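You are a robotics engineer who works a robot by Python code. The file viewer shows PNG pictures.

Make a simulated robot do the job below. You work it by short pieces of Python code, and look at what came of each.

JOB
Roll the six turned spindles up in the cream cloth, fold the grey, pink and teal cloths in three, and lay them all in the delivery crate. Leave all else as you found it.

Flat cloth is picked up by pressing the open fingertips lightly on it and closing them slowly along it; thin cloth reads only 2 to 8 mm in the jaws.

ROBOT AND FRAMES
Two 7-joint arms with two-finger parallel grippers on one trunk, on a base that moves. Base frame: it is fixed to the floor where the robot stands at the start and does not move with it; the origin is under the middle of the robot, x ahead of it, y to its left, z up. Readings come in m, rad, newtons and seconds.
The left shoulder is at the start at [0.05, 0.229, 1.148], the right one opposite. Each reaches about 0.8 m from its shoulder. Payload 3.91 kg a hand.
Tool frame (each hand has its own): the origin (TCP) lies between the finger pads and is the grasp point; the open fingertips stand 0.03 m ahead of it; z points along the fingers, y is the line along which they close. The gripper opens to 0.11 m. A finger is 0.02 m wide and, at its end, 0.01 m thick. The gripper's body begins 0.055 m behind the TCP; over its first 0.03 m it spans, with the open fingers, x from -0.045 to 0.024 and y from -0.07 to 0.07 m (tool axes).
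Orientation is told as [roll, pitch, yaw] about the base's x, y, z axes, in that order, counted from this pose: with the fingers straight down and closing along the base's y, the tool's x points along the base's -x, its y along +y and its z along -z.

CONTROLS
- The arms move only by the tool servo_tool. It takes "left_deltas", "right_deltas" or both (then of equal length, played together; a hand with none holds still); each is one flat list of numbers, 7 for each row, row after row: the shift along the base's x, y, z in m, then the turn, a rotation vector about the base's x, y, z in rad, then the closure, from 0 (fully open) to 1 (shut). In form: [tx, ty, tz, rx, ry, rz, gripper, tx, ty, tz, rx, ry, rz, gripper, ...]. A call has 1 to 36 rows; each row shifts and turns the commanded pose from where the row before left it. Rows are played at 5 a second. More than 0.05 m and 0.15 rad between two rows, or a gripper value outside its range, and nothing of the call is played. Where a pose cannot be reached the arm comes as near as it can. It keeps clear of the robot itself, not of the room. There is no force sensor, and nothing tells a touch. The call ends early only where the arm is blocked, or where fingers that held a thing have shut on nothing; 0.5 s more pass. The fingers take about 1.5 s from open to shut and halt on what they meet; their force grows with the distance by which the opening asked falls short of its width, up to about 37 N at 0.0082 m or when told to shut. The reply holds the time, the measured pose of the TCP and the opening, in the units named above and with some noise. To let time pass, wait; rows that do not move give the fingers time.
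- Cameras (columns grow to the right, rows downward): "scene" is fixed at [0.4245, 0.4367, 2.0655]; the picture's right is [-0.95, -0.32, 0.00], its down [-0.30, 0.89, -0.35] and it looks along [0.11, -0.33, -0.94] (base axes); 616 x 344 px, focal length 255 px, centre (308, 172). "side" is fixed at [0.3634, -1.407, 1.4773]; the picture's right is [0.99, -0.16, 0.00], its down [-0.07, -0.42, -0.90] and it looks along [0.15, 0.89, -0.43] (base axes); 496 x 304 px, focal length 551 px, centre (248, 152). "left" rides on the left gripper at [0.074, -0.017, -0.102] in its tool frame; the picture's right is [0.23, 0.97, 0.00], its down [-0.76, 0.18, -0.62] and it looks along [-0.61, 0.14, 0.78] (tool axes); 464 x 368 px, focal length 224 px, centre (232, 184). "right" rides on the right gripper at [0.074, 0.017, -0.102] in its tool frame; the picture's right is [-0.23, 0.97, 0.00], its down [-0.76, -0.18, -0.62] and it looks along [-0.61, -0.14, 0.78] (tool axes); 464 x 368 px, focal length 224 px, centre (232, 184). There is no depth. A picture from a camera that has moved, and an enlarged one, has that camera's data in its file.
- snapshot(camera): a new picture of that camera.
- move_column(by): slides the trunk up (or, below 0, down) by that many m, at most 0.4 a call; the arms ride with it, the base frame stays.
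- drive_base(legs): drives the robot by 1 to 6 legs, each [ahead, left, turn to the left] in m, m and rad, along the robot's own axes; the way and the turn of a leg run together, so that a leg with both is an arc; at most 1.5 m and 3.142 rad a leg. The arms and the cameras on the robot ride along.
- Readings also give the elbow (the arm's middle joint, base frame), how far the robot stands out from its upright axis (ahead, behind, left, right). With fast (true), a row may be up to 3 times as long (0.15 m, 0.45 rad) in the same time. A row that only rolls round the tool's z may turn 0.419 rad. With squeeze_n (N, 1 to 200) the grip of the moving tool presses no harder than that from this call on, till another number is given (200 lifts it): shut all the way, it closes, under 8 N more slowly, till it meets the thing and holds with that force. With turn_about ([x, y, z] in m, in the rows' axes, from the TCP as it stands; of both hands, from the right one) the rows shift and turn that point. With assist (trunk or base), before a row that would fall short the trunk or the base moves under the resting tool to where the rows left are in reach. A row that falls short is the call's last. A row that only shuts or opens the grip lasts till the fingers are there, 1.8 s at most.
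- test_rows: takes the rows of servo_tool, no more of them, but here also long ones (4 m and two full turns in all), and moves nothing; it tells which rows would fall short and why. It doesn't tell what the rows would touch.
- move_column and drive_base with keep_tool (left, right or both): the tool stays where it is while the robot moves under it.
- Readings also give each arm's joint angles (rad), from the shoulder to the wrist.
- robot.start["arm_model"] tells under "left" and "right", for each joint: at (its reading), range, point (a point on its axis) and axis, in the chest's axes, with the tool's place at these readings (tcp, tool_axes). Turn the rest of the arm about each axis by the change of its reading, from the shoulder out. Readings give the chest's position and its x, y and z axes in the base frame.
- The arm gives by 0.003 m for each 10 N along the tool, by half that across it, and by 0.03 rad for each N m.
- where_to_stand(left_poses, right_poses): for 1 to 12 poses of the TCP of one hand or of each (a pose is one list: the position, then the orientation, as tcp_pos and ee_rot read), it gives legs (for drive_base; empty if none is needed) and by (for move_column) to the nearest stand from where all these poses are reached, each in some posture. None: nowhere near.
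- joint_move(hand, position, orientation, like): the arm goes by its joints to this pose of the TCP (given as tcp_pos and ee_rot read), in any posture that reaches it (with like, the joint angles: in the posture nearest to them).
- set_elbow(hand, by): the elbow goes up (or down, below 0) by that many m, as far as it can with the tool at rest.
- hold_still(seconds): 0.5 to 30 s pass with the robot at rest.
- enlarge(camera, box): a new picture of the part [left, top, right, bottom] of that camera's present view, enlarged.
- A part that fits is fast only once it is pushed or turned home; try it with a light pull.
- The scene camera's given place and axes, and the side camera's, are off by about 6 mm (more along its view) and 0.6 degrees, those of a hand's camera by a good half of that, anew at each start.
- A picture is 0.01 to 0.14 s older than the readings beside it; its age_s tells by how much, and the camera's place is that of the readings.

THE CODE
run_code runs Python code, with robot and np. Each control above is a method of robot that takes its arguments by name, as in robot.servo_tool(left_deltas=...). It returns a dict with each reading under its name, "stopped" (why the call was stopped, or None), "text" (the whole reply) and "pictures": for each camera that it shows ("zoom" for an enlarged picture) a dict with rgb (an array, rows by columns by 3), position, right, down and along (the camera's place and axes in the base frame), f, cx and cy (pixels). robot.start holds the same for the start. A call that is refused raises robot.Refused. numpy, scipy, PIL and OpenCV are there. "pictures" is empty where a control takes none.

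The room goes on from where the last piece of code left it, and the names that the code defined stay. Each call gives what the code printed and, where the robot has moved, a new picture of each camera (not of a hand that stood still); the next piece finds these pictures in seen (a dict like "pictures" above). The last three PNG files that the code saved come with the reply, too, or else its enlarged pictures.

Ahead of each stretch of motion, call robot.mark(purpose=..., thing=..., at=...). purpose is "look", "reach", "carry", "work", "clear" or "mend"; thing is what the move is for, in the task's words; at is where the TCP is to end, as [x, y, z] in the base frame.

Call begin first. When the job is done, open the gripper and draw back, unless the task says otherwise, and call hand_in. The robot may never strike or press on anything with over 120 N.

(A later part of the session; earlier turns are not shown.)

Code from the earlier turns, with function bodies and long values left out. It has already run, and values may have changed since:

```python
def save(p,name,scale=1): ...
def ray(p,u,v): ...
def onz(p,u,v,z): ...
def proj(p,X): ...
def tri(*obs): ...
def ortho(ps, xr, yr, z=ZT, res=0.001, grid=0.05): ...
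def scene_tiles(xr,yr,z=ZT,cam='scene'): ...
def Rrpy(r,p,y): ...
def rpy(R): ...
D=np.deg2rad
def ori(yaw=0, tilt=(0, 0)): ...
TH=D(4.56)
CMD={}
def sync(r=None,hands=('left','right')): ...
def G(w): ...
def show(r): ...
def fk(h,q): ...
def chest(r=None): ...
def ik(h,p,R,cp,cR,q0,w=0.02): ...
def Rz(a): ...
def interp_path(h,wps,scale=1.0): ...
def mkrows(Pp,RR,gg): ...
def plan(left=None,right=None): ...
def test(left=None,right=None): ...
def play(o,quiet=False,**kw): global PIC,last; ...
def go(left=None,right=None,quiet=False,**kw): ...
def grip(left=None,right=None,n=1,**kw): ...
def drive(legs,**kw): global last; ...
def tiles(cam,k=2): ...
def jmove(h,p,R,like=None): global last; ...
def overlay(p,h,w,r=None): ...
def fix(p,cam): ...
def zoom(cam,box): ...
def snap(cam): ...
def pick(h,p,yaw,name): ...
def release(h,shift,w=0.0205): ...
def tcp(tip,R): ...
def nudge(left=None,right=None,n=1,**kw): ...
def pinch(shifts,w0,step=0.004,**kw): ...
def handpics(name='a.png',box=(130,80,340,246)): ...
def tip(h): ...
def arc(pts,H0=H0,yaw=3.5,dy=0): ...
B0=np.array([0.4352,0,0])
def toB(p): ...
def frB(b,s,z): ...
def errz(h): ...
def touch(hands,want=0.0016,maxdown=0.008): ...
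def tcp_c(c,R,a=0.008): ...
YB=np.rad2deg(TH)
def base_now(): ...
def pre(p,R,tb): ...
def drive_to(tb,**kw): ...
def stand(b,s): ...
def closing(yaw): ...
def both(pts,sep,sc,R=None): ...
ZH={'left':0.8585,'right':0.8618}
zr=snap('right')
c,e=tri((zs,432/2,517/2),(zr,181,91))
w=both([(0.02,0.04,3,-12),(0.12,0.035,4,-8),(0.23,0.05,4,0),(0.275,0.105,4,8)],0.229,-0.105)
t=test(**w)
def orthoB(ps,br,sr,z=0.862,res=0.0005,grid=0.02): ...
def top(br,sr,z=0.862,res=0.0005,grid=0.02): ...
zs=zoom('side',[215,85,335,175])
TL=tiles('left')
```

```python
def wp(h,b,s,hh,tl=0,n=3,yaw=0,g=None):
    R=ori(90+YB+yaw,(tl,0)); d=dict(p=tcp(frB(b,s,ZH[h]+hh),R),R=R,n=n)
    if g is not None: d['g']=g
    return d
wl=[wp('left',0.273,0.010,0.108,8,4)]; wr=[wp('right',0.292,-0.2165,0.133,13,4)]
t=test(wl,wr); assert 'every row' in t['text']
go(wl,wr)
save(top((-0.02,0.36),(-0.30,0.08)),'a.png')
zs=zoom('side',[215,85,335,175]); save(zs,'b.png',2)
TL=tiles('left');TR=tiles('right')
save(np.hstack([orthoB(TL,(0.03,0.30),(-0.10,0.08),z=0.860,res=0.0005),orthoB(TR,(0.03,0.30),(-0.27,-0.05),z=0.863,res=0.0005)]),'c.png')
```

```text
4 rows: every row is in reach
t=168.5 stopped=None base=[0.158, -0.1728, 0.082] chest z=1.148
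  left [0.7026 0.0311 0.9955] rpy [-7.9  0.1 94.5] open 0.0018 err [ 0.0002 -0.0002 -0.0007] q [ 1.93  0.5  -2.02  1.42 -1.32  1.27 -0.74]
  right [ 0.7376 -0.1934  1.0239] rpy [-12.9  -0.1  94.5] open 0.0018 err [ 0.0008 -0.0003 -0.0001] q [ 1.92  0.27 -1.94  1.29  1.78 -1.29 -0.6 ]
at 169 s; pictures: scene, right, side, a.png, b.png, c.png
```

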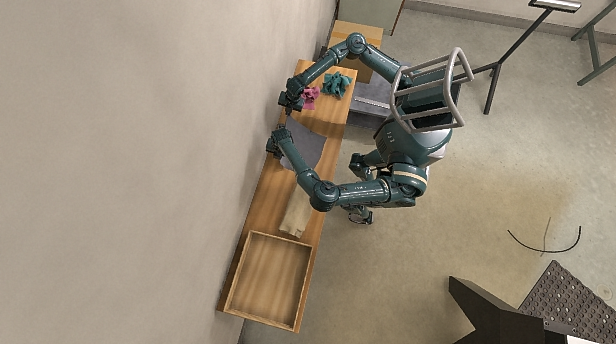

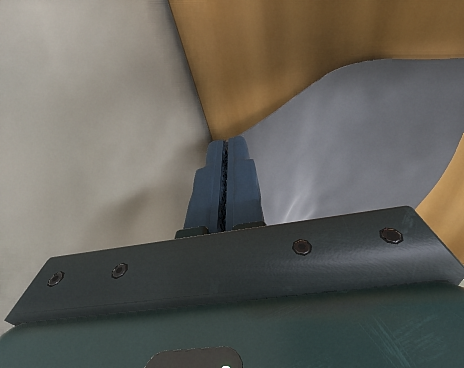

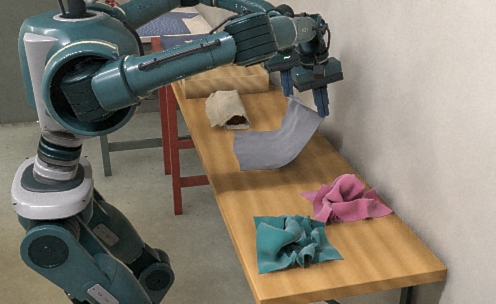

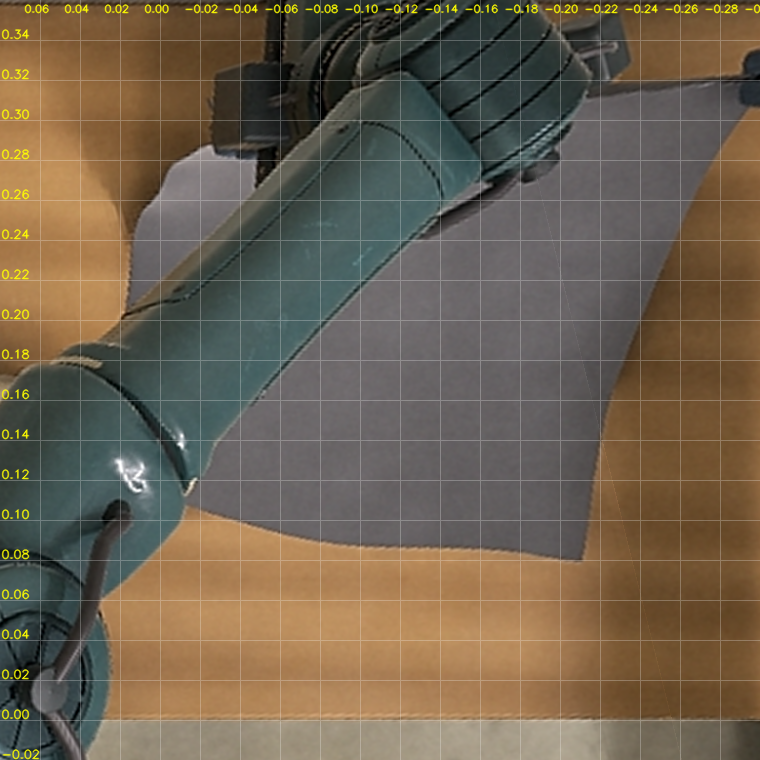

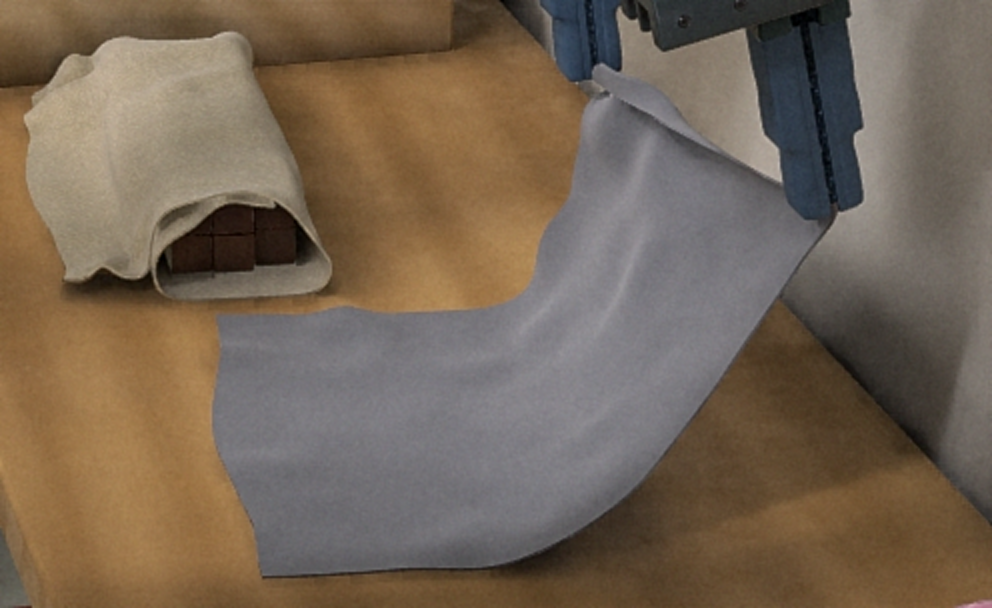

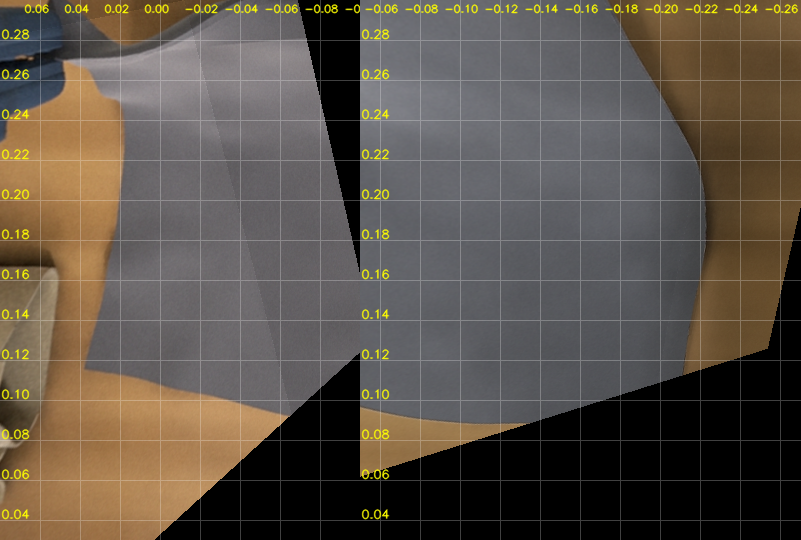

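```python
wl=[wp('left',0.293,0.003,0.055,14,4,-8),wp('left',0.278,0.004,0.040,18,3,-8),wp('left',0.262,0.006,0.024,22,3,-8),wp('left',0.251,0.008,0.011,25,3,-8)]
wr=[wp('right',0.277,-0.223,0.085,14,4,-8),wp('right',0.240,-0.220,0.068,18,3,-8),wp('right',0.207,-0.216,0.040,22,3,-8),wp('right',0.186,-0.213,0.011,25,3,-8)]
robot.mark(purpose='work',thing='grey cloth, far third folded over',at=wr[-1]['p'].tolist())
t=test(wl,wr); assert 'every row' in t['text']
go(wl,wr)
save(top((0.04,0.36),(-0.30,0.08)),'a.png')
zs=zoom('side',[215,95,335,185]); save(zs,'b.png',2)
handpics('c.png',box=(60,0,400,270))
```

```text
13 rows: every row is in reach
t=171.5 stopped=None base=[0.158, -0.1728, 0.082] chest z=1.149
  left [0.6717 0.0261 0.8964] rpy [-24.6  -3.3  87.1] open 0.0018 err [-0.0004 -0.0008 -0.0003] q [ 1.83  0.59 -2.18  1.8  -1.92  0.93 -0.34]
  right [ 0.6248 -0.1981  0.8996] rpy [-24.9  -3.5  87.4] open 0.0018 err [-0.0001  0.0004 -0.0004] q [ 1.88  0.34 -2.17  1.94  1.18 -1.03  0.32]
at 172 s; pictures: scene, right, left, side, a.png, b.png, c.png
```

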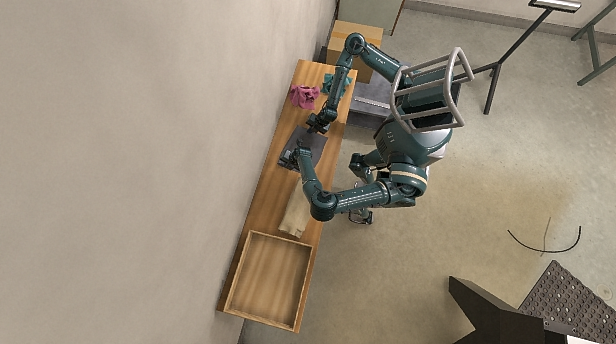

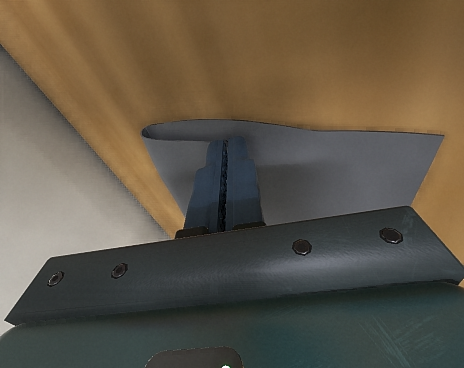

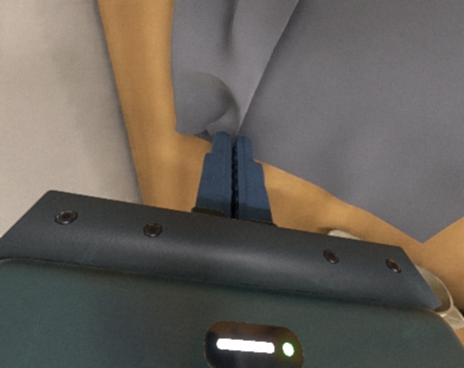

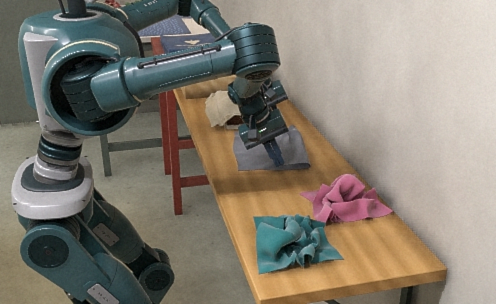

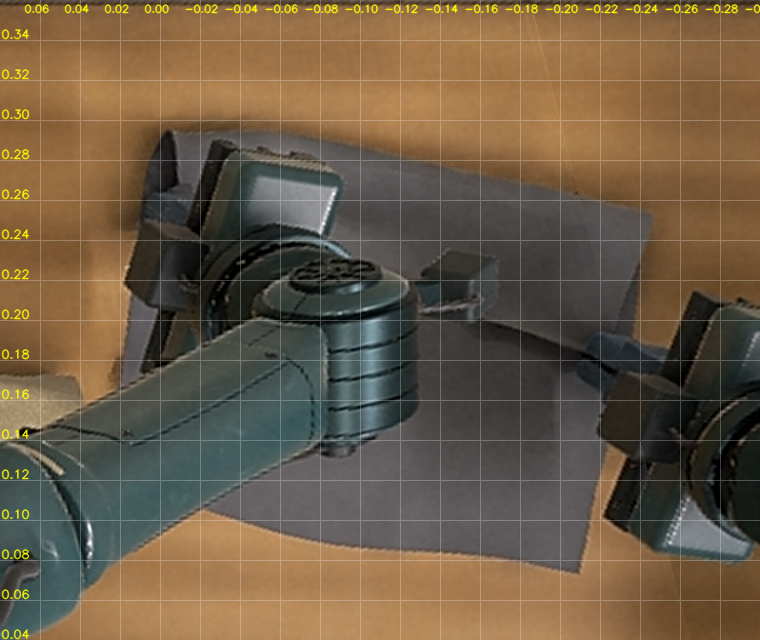

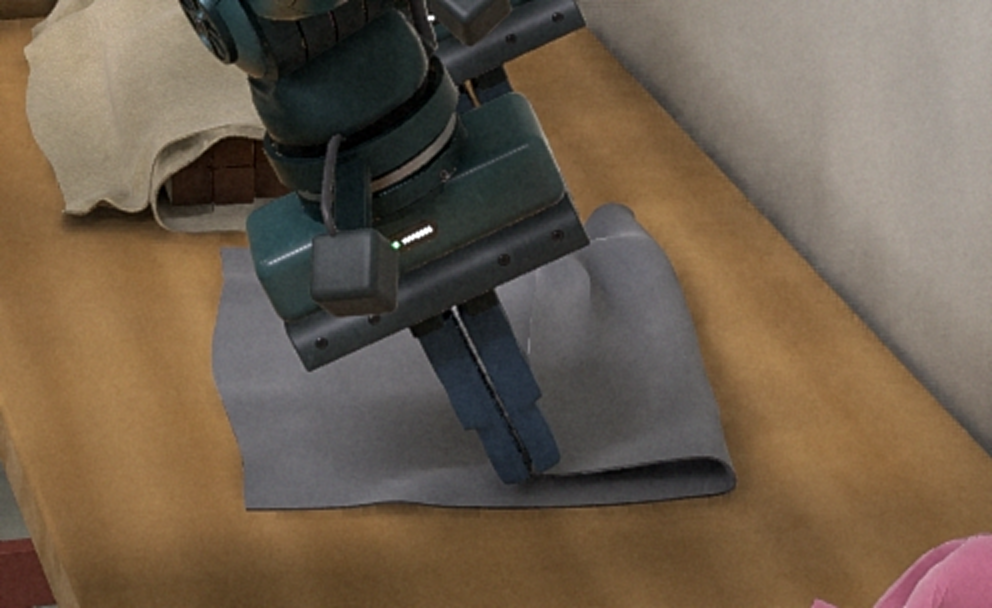

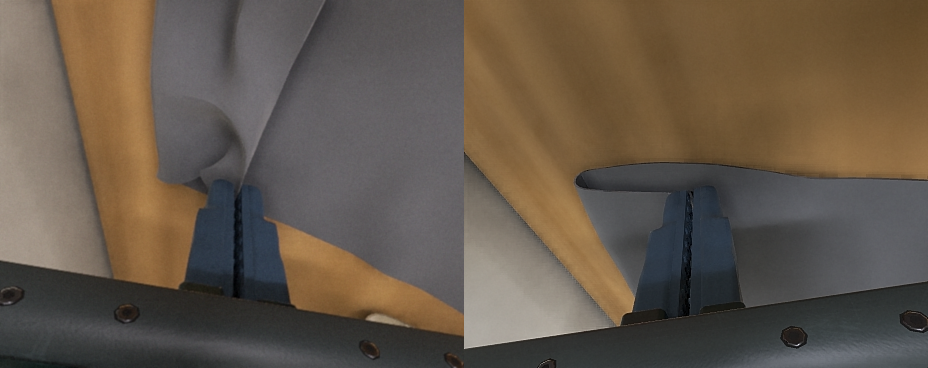

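```python
wl=[wp('left',0.244,0.009,0.011,25,3,-8,G(0.014)),wp('left',0.205,0.014,0.016,22,4,-8,G(0.014)),wp('left',0.135,0.02,0.055,5,4,-8,G(0.026))]
wr=[wp('right',0.181,-0.213,0.011,25,3,-8,G(0.014)),wp('right',0.150,-0.208,0.022,20,4,-8,G(0.014)),wp('right',0.10,-0.20,0.055,5,4,-8,G(0.026))]
robot.mark(purpose='clear',thing='far third of the grey cloth',at=wr[-1]['p'].tolist())
t=test(wl,wr); assert 'every row' in t['text']
go(wl,wr)
save(top((0.04,0.36),(-0.30,0.08)),'a.png')
zs=zoom('side',[215,105,335,185]); save(zs,'b.png',2)
TL=tiles('left');TR=tiles('right')
save(np.hstack([orthoB(TL,(0.05,0.32),(-0.08,0.08),z=0.860,res=0.0004),orthoB(TR,(0.05,0.32),(-0.27,-0.10),z=0.863,res=0.0004)]),'c.png')
```

```text
11 rows: every row is in reach
t=174.2 stopped=None base=[0.158, -0.1728, 0.082] chest z=1.149
  left [0.5652 0.0311 0.9436] rpy [-5.2 -0.6 86.4] open 0.0263 err [-0.0004  0.0006  0.0002] q [ 1.99  0.73 -2.12  2.02 -1.48  1.17 -0.51]
  right [ 0.5481 -0.1925  0.9463] rpy [-4.8 -0.8 86.7] open 0.0259 err [-0.0001 -0.0009 -0.0004] q [ 1.95  0.38 -2.01  1.99  1.7  -1.16  0.09]
at 174 s; pictures: scene, right, left, side, a.png, b.png, c.png
```

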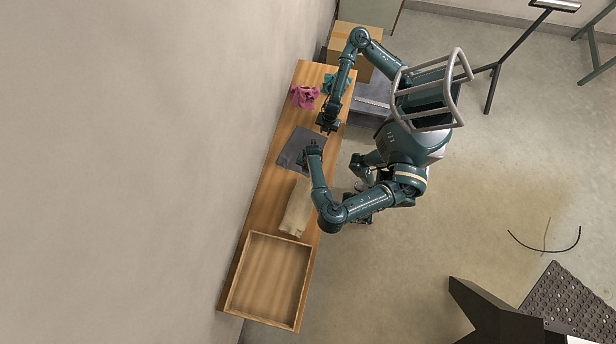

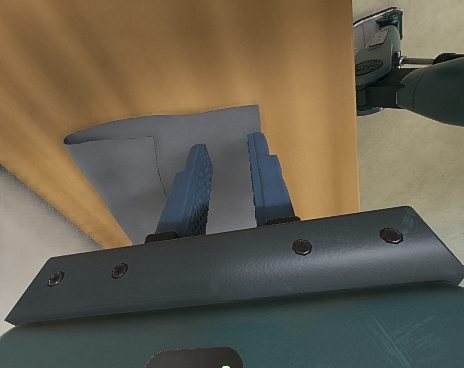

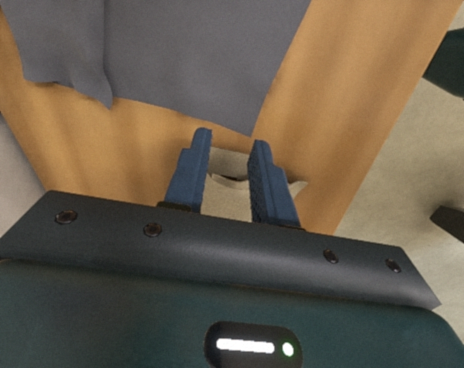

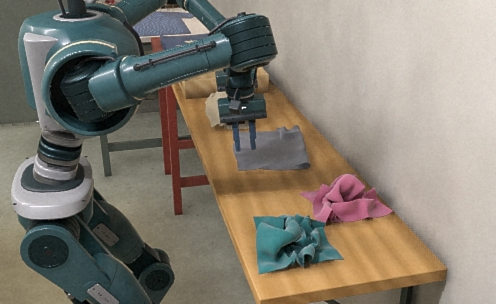

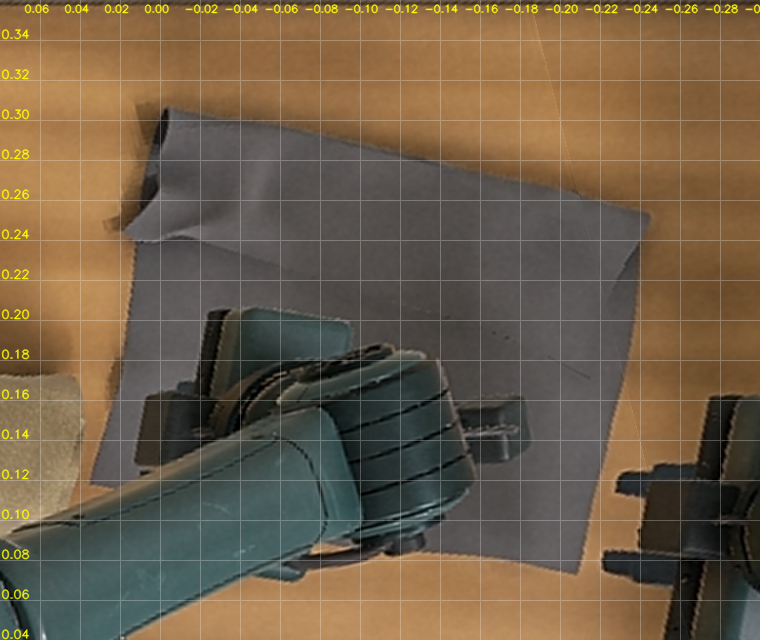

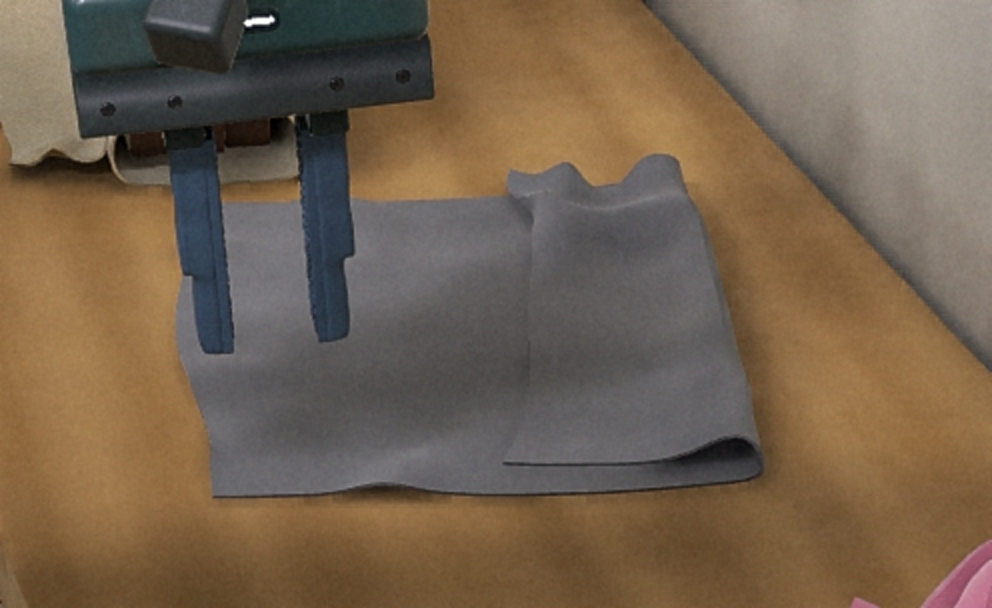

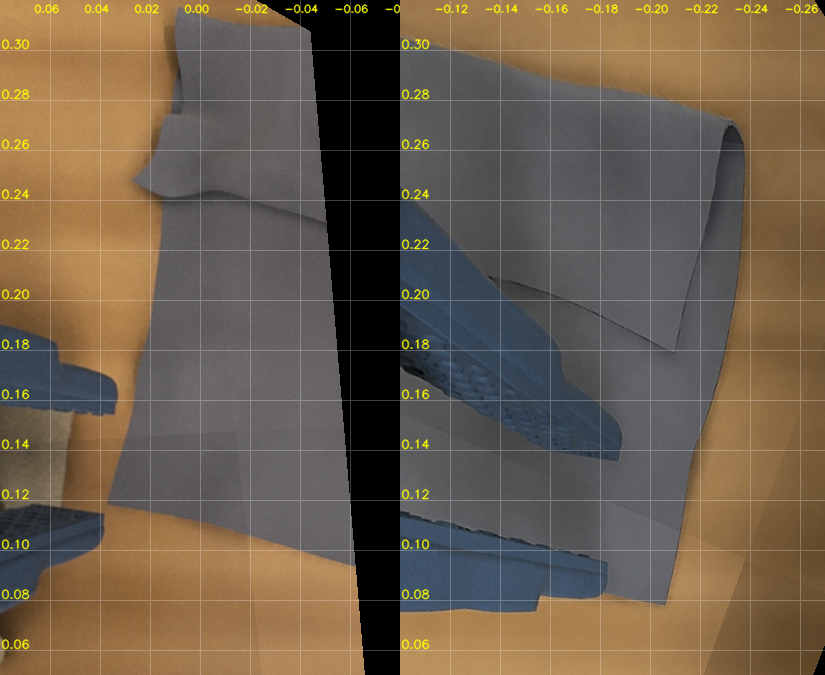

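```python
robot.mark(purpose='mend',thing='left corner of the grey flap',at=frB(0.246,0.012,0.893).tolist())
wl=[wp('left',0.238,0.012,0.04,0,4,-8,G(0.026)),wp('left',0.245,0.012,0.0042,0,4,-8,G(0.026))]
t=test(wl); assert 'every row' in t['text']
go(wl)
save(zoom('left',[140,70,330,220]),'a.png',2); save(zoom('side',[255,105,335,165]),'b.png',2)
```

```text
8 rows: every row is in reach
t=176.2 stopped=None base=[0.158, -0.1729, 0.082] chest z=1.148
  left [0.6779 0.0325 0.8925] rpy [ 0.   0.1 86.5] open 0.0263 err [-0.0006  0.0011 -0.0002] q [ 1.75  0.48 -2.08  1.4  -1.32  1.19 -0.89]
  right [ 0.5484 -0.192   0.9466] rpy [-4.8 -0.8 86.7] open 0.0259 err [ 0.0002 -0.0004 -0.0001] q [ 1.95  0.38 -2.01  1.99  1.7  -1.16  0.1 ]
at 176 s; pictures: scene, left, side, a.png, b.png
```

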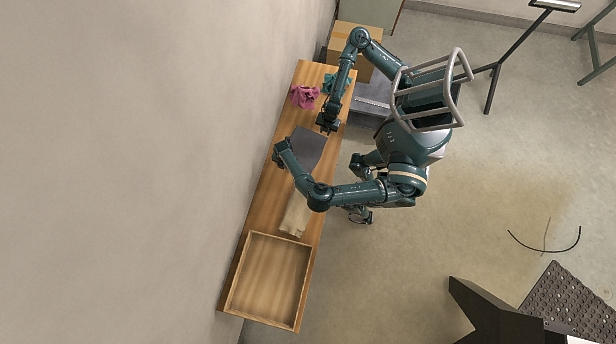

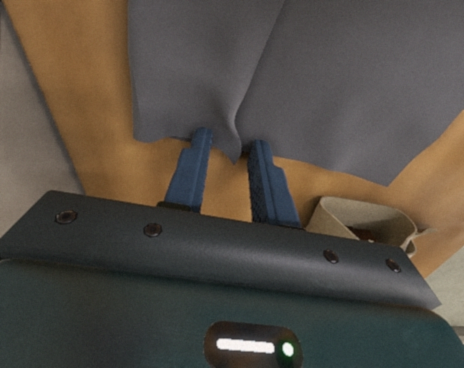

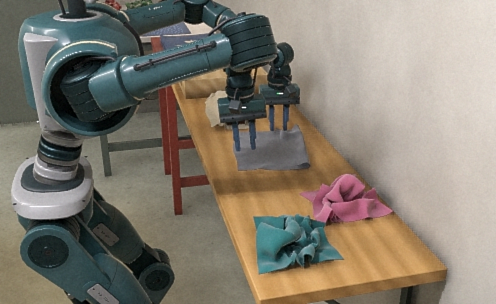

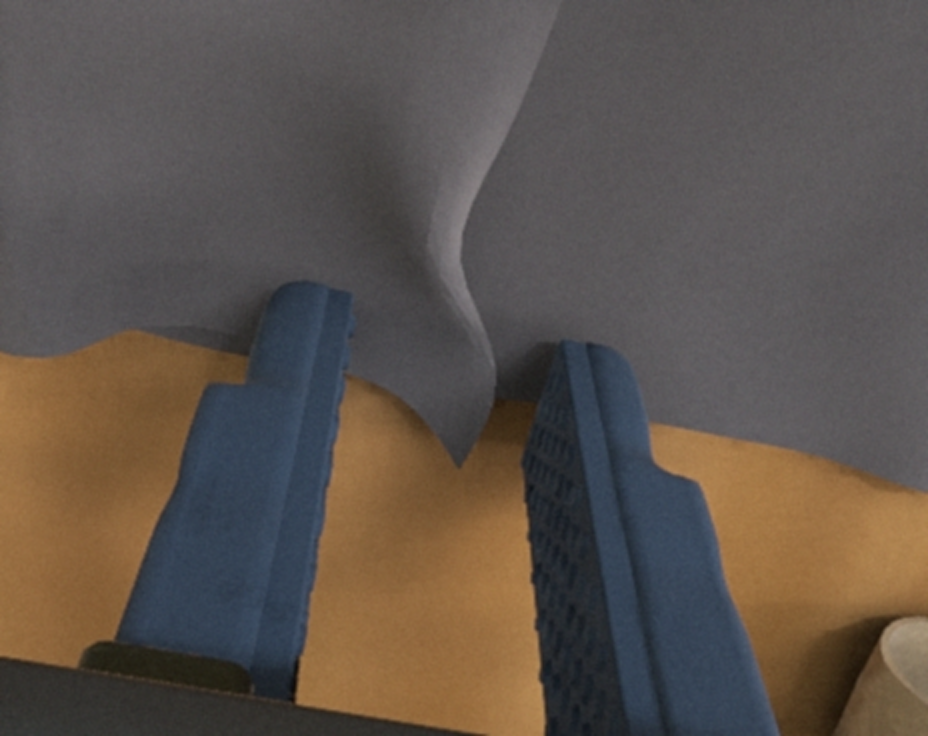

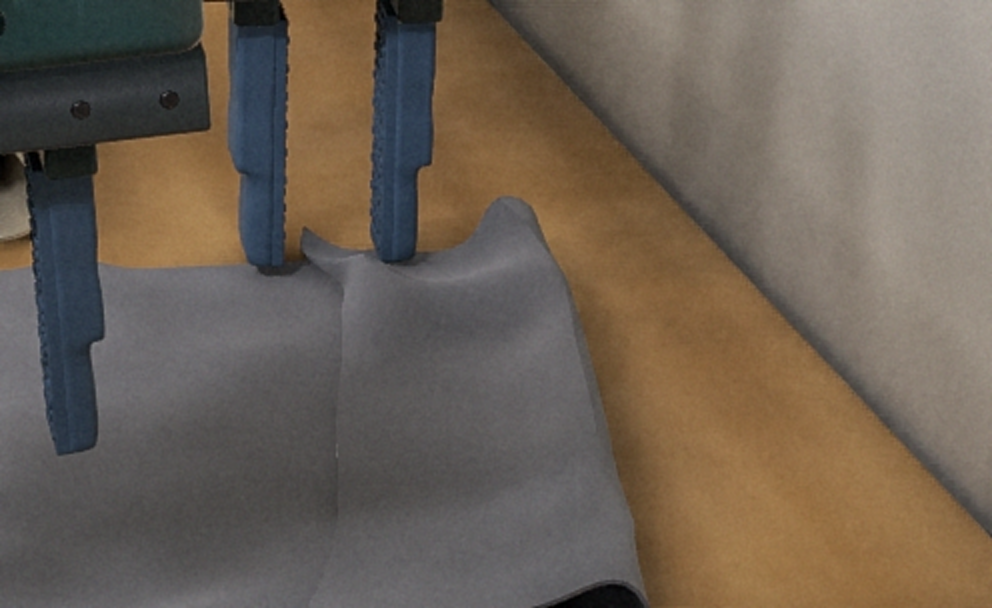

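```python
eu=np.array([np.cos(TH-D(8)),np.sin(TH-D(8)),0])
r=pinch({'left':0.011*eu},0.026,quiet=True); print(r['left_opening'])
go([wp('left',0.243,0.014,0.014,12,3,-8),wp('left',0.229,0.016,0.010,25,3,-8)],quiet=True)
a=zoom('left',[100,20,380,240])['rgb']
robot.mark(purpose='clear',thing='left corner of the grey flap',at=frB(0.135,0.02,0.93).tolist())
go([wp('left',0.223,0.016,0.010,25,3,-8,G(0.014)),wp('left',0.19,0.019,0.02,20,3,-8,G(0.014)),wp('left',0.128,0.022,0.045,3,4,-8,G(0.026))])
save(np.hstack([a,zoom('left',[0,0,340,270])['rgb']]),'c.png')
save(top((0.04,0.36),(-0.30,0.08)),'a.png')
zs=zoom('side',[215,105,335,185]); save(zs,'b.png',2)
```

```text
0.0018
t=182.8 stopped=None base=[0.158, -0.1729, 0.082] chest z=1.148
  left [0.5591 0.0327 0.9329] rpy [-3.  -0.4 86.4] open 0.0259 err [-0.0004  0.0007 -0.0006] q [ 1.95  0.74 -2.11  2.01 -1.48  1.18 -0.52]
  right [ 0.5483 -0.192   0.9466] rpy [-4.8 -0.8 86.7] open 0.0259 err [ 0.0001 -0.0004 -0.0001] q [ 1.95  0.38 -2.01  1.99  1.7  -1.16  0.1 ]
at 183 s; pictures: scene, left, side, c.png, a.png, b.png
```

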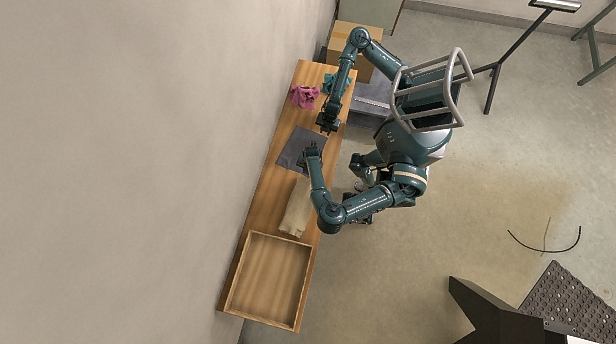

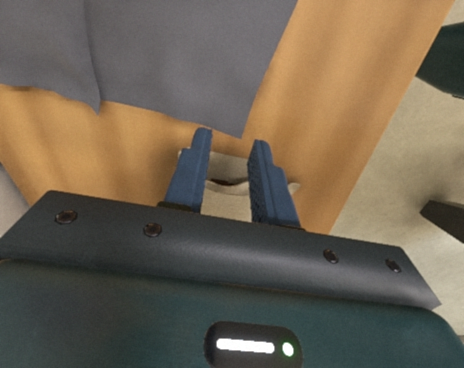

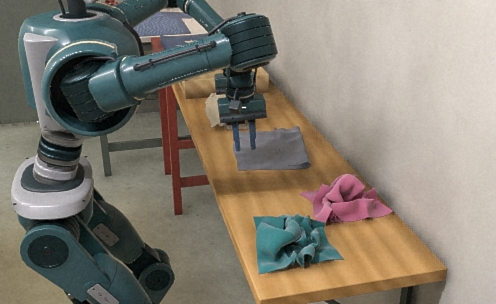

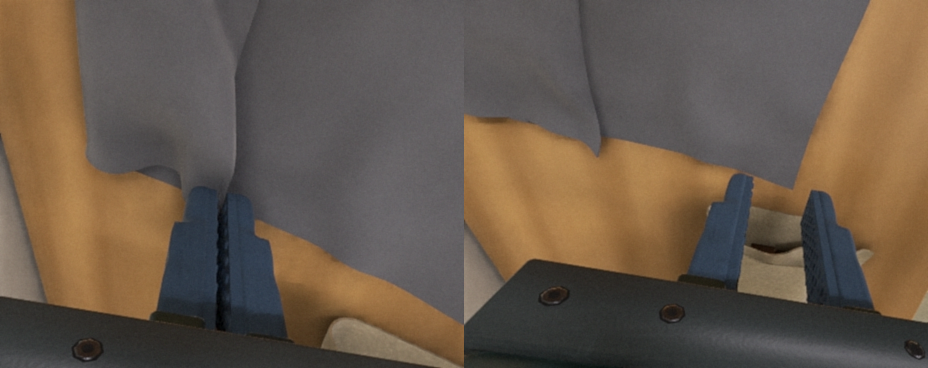

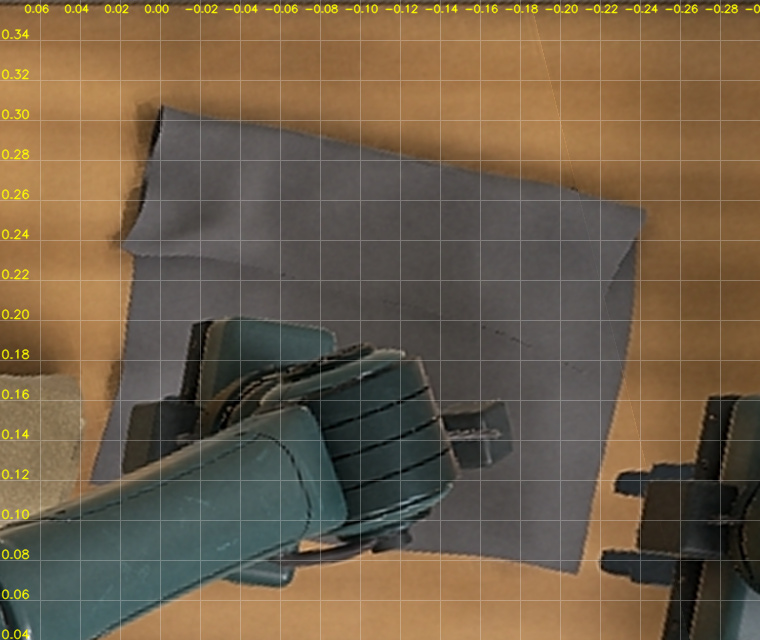

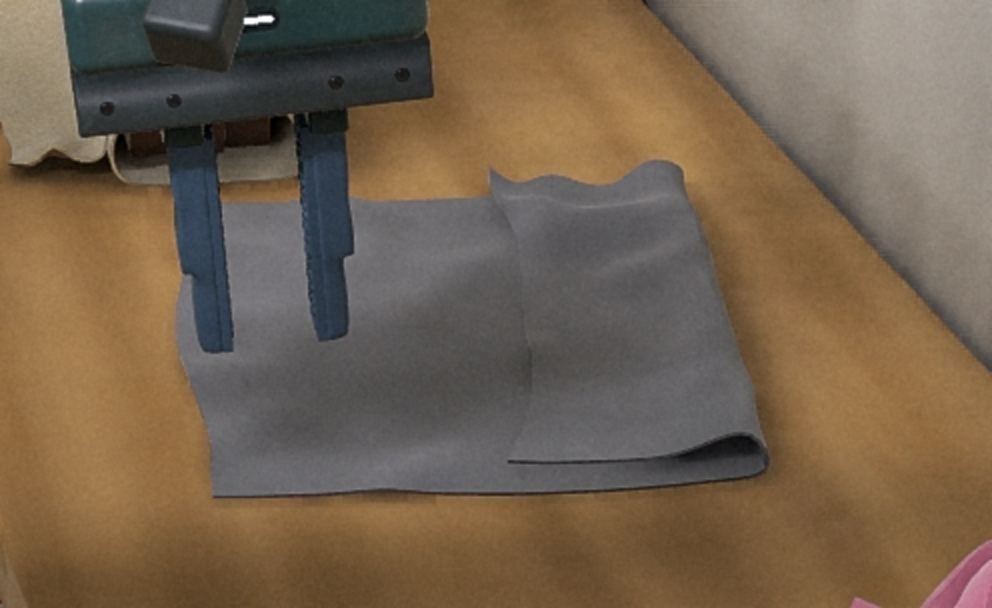

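```python
ZC={'left':0.8600,'right':0.8627}   # fingertip height on one layer
def wpc(h,b,s,press=0.0014,n=3,yaw=0,g=None,tl=0):
    d=wp(h,b,s,ZC[h]-press-ZH[h],tl,n,yaw,g); return d
wl=[wp('left',0.124,0.0205,0.012,0,3,-9,G(0.024)),wpc('left',0.124,0.0205,yaw=-9)]
wr=[wp('right',0.0885,-0.197,0.012,0,3,-7,G(0.024)),wpc('right',0.0885,-0.197,yaw=-7)]
robot.mark(purpose='reach',thing='near corners of the grey cloth',at=wr[-1]['p'].tolist())
go(wl,wr,quiet=True)
touch(['left','right'])
a=np.hstack([zoom(h,[160,85,310,204])['rgb'] for h in ('left','right')])
robot.mark(purpose='work',thing='near edge of the grey cloth, pinched',at=CMD['right']['p'].tolist())
r=pinch({'left':0.010*eu,'right':0.010*eu},0.024)
save(np.vstack([a,np.hstack([zoom(h,[160,85,310,204])['rgb'] for h in ('left','right')])]),'a.png')
save(zoom('side',[215,115,295,180]),'b.png',2)
```

```text
left give 0.0015 lowest tip z 0.8593 at [0.5566 0.0314]
right give 0.0019 lowest tip z 0.8632 at [ 0.5392 -0.1901]
t=186.0 stopped=None base=[0.158, -0.1728, 0.082] chest z=1.148
  left [0.5666 0.0305 0.8895] rpy [-0.2  0.1 85.4] open 0.0 err [-0.0006  0.0008  0.0017] q [ 1.84  0.69 -2.13  1.92 -1.5   1.14 -0.58]
  right [ 0.5482 -0.1904  0.8934] rpy [ 0.  -0.4 87.7] open 0.0 err [-0.0009 -0.0005  0.0021] q [ 1.83  0.34 -2.07  1.9   1.68 -1.1   0.03]
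at 186 s; pictures: scene, right, left, side, a.png, b.png
```

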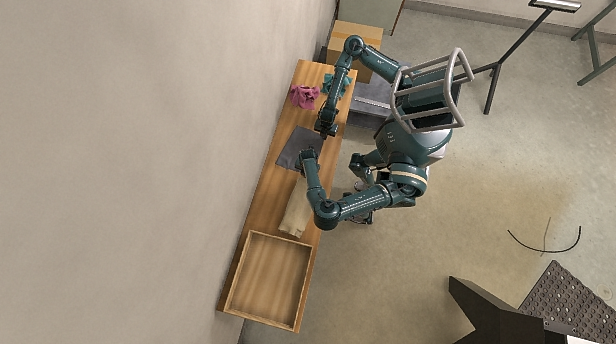

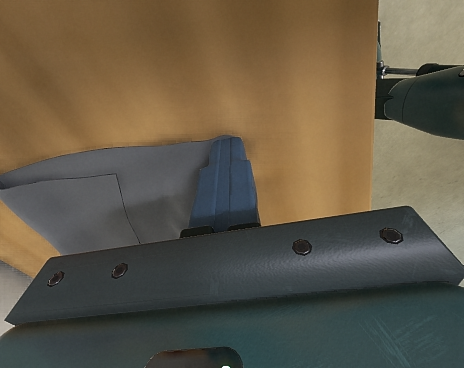

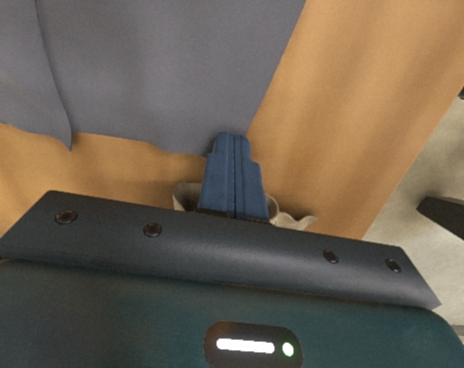

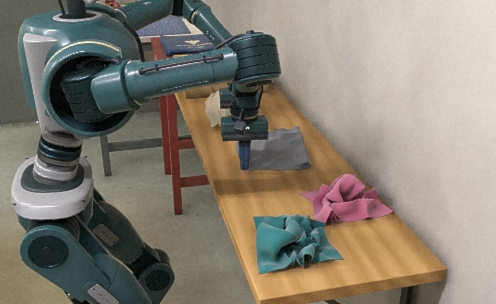

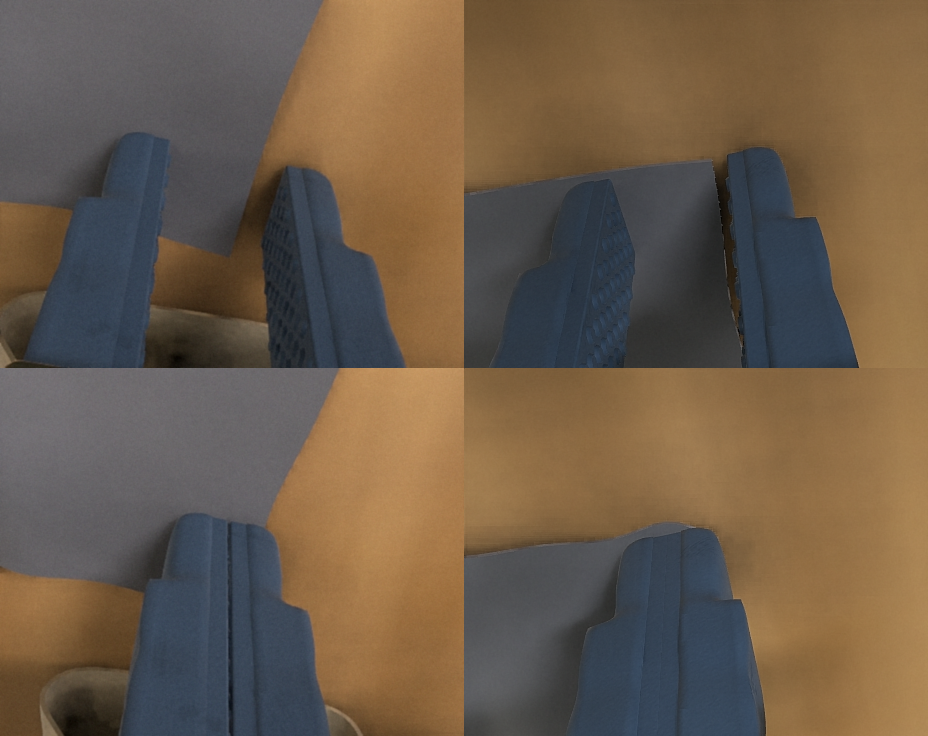

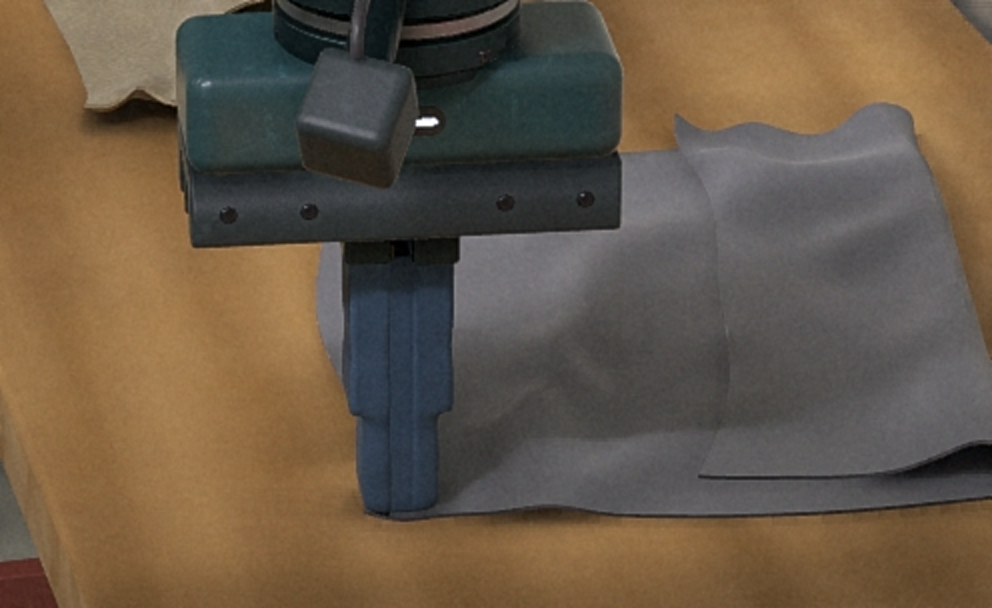

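```python
robot.mark(purpose='mend',thing='near corners of the grey cloth, pinch missed',at=frB(0.10,-0.197,0.893).tolist())
wl=[wp('left',0.135,0.0195,0.008,0,2,-9),wp('left',0.137,0.019,0.010,0,3,-9,G(0.031))]
wr=[wp('right',0.099,-0.198,0.008,0,2,-7),wp('right',0.101,-0.198,0.010,0,3,-7,G(0.031))]
go(wl,wr)
TL=tiles('left');TR=tiles('right')
save(np.hstack([orthoB(TL,(0.08,0.20),(-0.04,0.06),z=0.8595,res=0.0002,grid=0.01),orthoB(TR,(0.04,0.16),(-0.24,-0.15),z=0.863,res=0.0002,grid=0.01)]),'c.png')
```

```text
t=187.5 stopped=None base=[0.158, -0.1729, 0.082] chest z=1.148
  left [0.57   0.0313 0.8979] rpy [ 0.   0.1 85.4] open 0.0306 err [-0.0003  0.0015 -0.0006] q [ 1.85  0.69 -2.12  1.91 -1.48  1.16 -0.59]
  right [ 0.5517 -0.19    0.9012] rpy [-0.1  0.2 87.7] open 0.0306 err [ 0.0001 -0.0007 -0.0006] q [ 1.84  0.34 -2.05  1.9   1.7  -1.13  0.02]
at 188 s; pictures: scene, right, left, side, c.png
```

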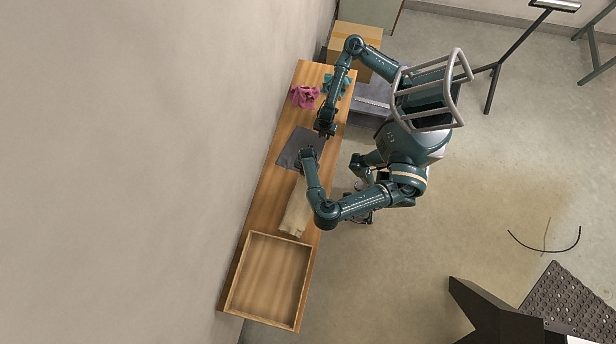

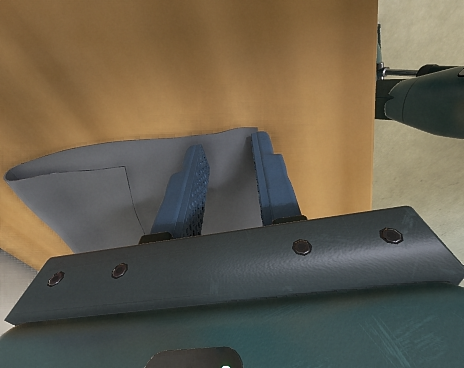

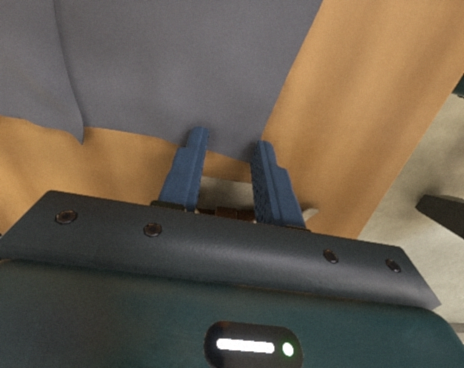

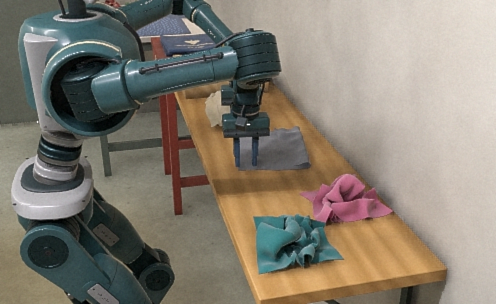

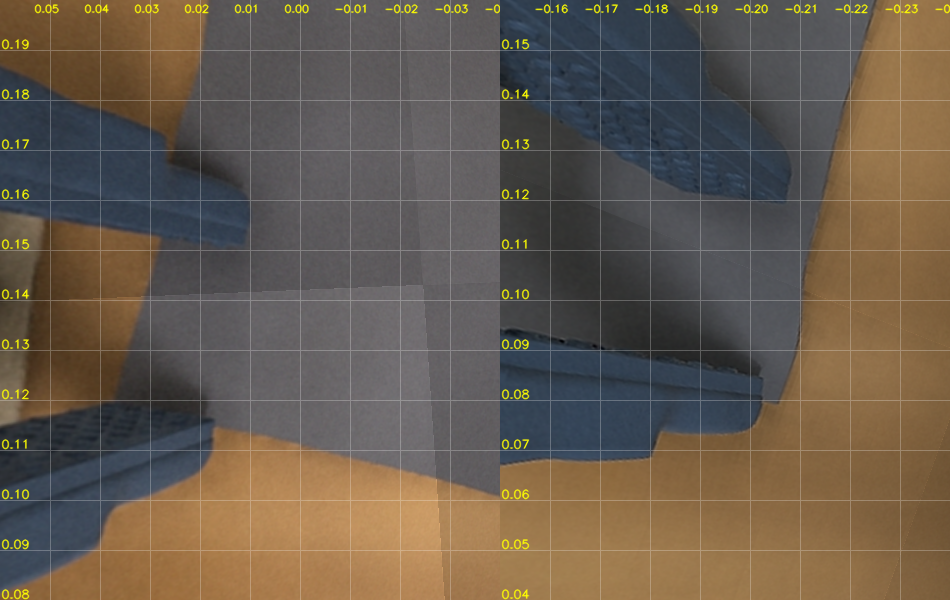

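```python
ZC={'left':0.8594,'right':0.8630}
go([wpc('left',0.139,0.0165,yaw=-9)],[wpc('right',0.104,-0.198,yaw=-7)],quiet=True)
touch(['left','right'])
robot.mark(purpose='work',thing='near edge of the grey cloth, pinched',at=CMD['right']['p'].tolist())
r=pinch({'left':0.012*eu,'right':0.012*eu},0.031)
save(np.hstack([zoom(h,[160,85,310,204])['rgb'] for h in ('left','right')]),'a.png')
save(zoom('side',[215,115,295,180]),'b.png',2)
```

```text
left give 0.0013 lowest tip z 0.8593 at [0.5723 0.0285]
right give 0.0018 lowest tip z 0.8634 at [ 0.5541 -0.1901]
t=190.2 stopped=None base=[0.158, -0.1728, 0.082] chest z=1.149
  left [0.5836 0.0274 0.8893] rpy [-0.2  0.1 85.4] open 0.0 err [-0.0008  0.0006  0.0013] q [ 1.82  0.65 -2.12  1.84 -1.47  1.13 -0.62]
  right [ 0.5659 -0.1902  0.8936] rpy [ 0.1 -0.3 87.6] open 0.0014 err [-0.0007 -0.0004  0.002 ] q [ 1.81  0.34 -2.06  1.84  1.7  -1.12 -0.04]
at 190 s; pictures: scene, right, left, side, a.png, b.png
```

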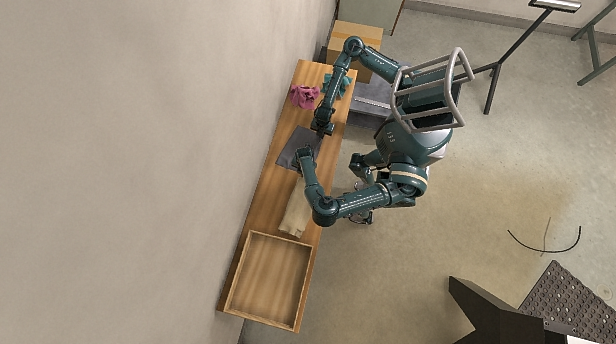

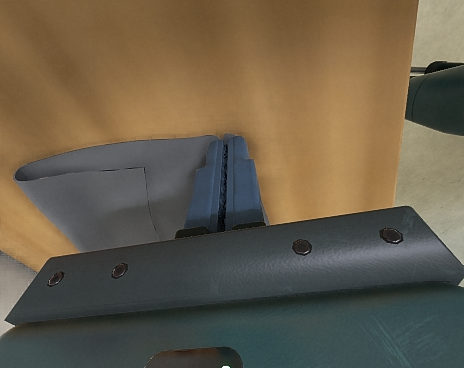

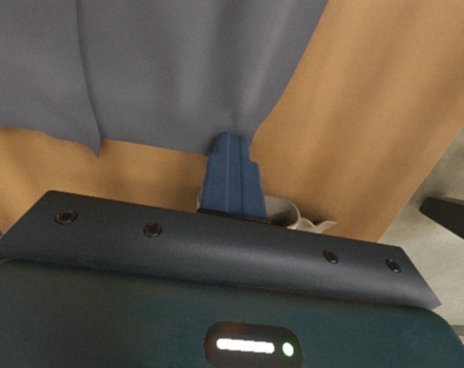

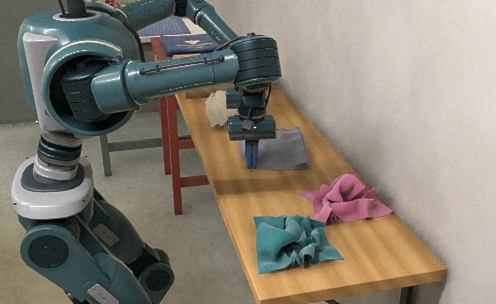

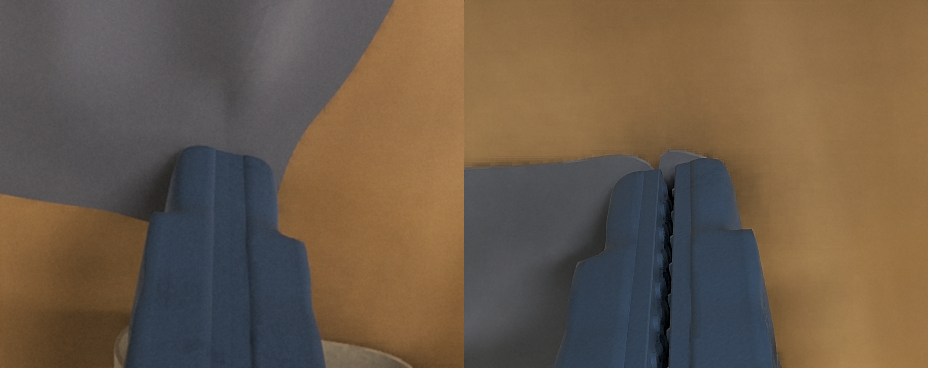

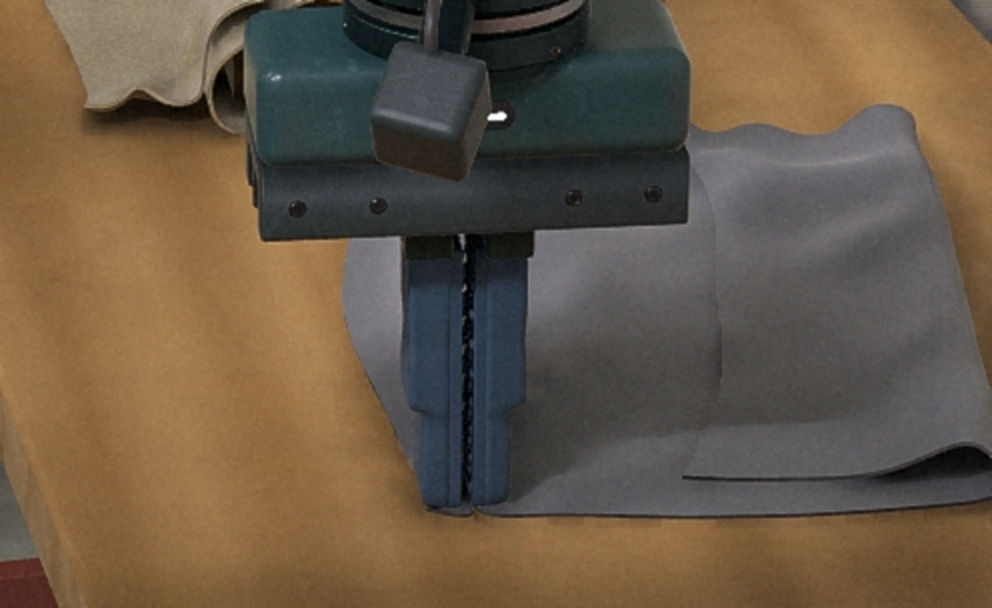

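```python
robot.mark(purpose='mend',thing='near-left corner of the grey cloth, pinch missed',at=frB(0.145,0.015,0.889).tolist())
go([wp('left',0.148,0.015,0.009,0,2,-9),wp('left',0.144,0.0155,0.010,0,4,-9,G(0.04))])
TL=tiles('left')
save(orthoB(TL,(0.08,0.20),(-0.06,0.06),z=0.8595,res=0.0002,grid=0.01),'c.png')
save(zoom('side',[215,115,295,180]),'b.png',2)
```

```text
t=191.7 stopped=None base=[0.158, -0.1729, 0.082] chest z=1.149
  left [0.5771 0.0284 0.8979] rpy [-0.2  0.1 85.4] open 0.0396 err [-0.0004  0.0015 -0.0006] q [ 1.84  0.67 -2.12  1.88 -1.47  1.15 -0.6 ]
  right [ 0.5661 -0.1903  0.8936] rpy [ 0.2 -0.3 87.6] open 0.0014 err [-0.0005 -0.0005  0.002 ] q [ 1.81  0.34 -2.06  1.84  1.7  -1.12 -0.04]
at 192 s; pictures: scene, left, side, c.png, b.png
```

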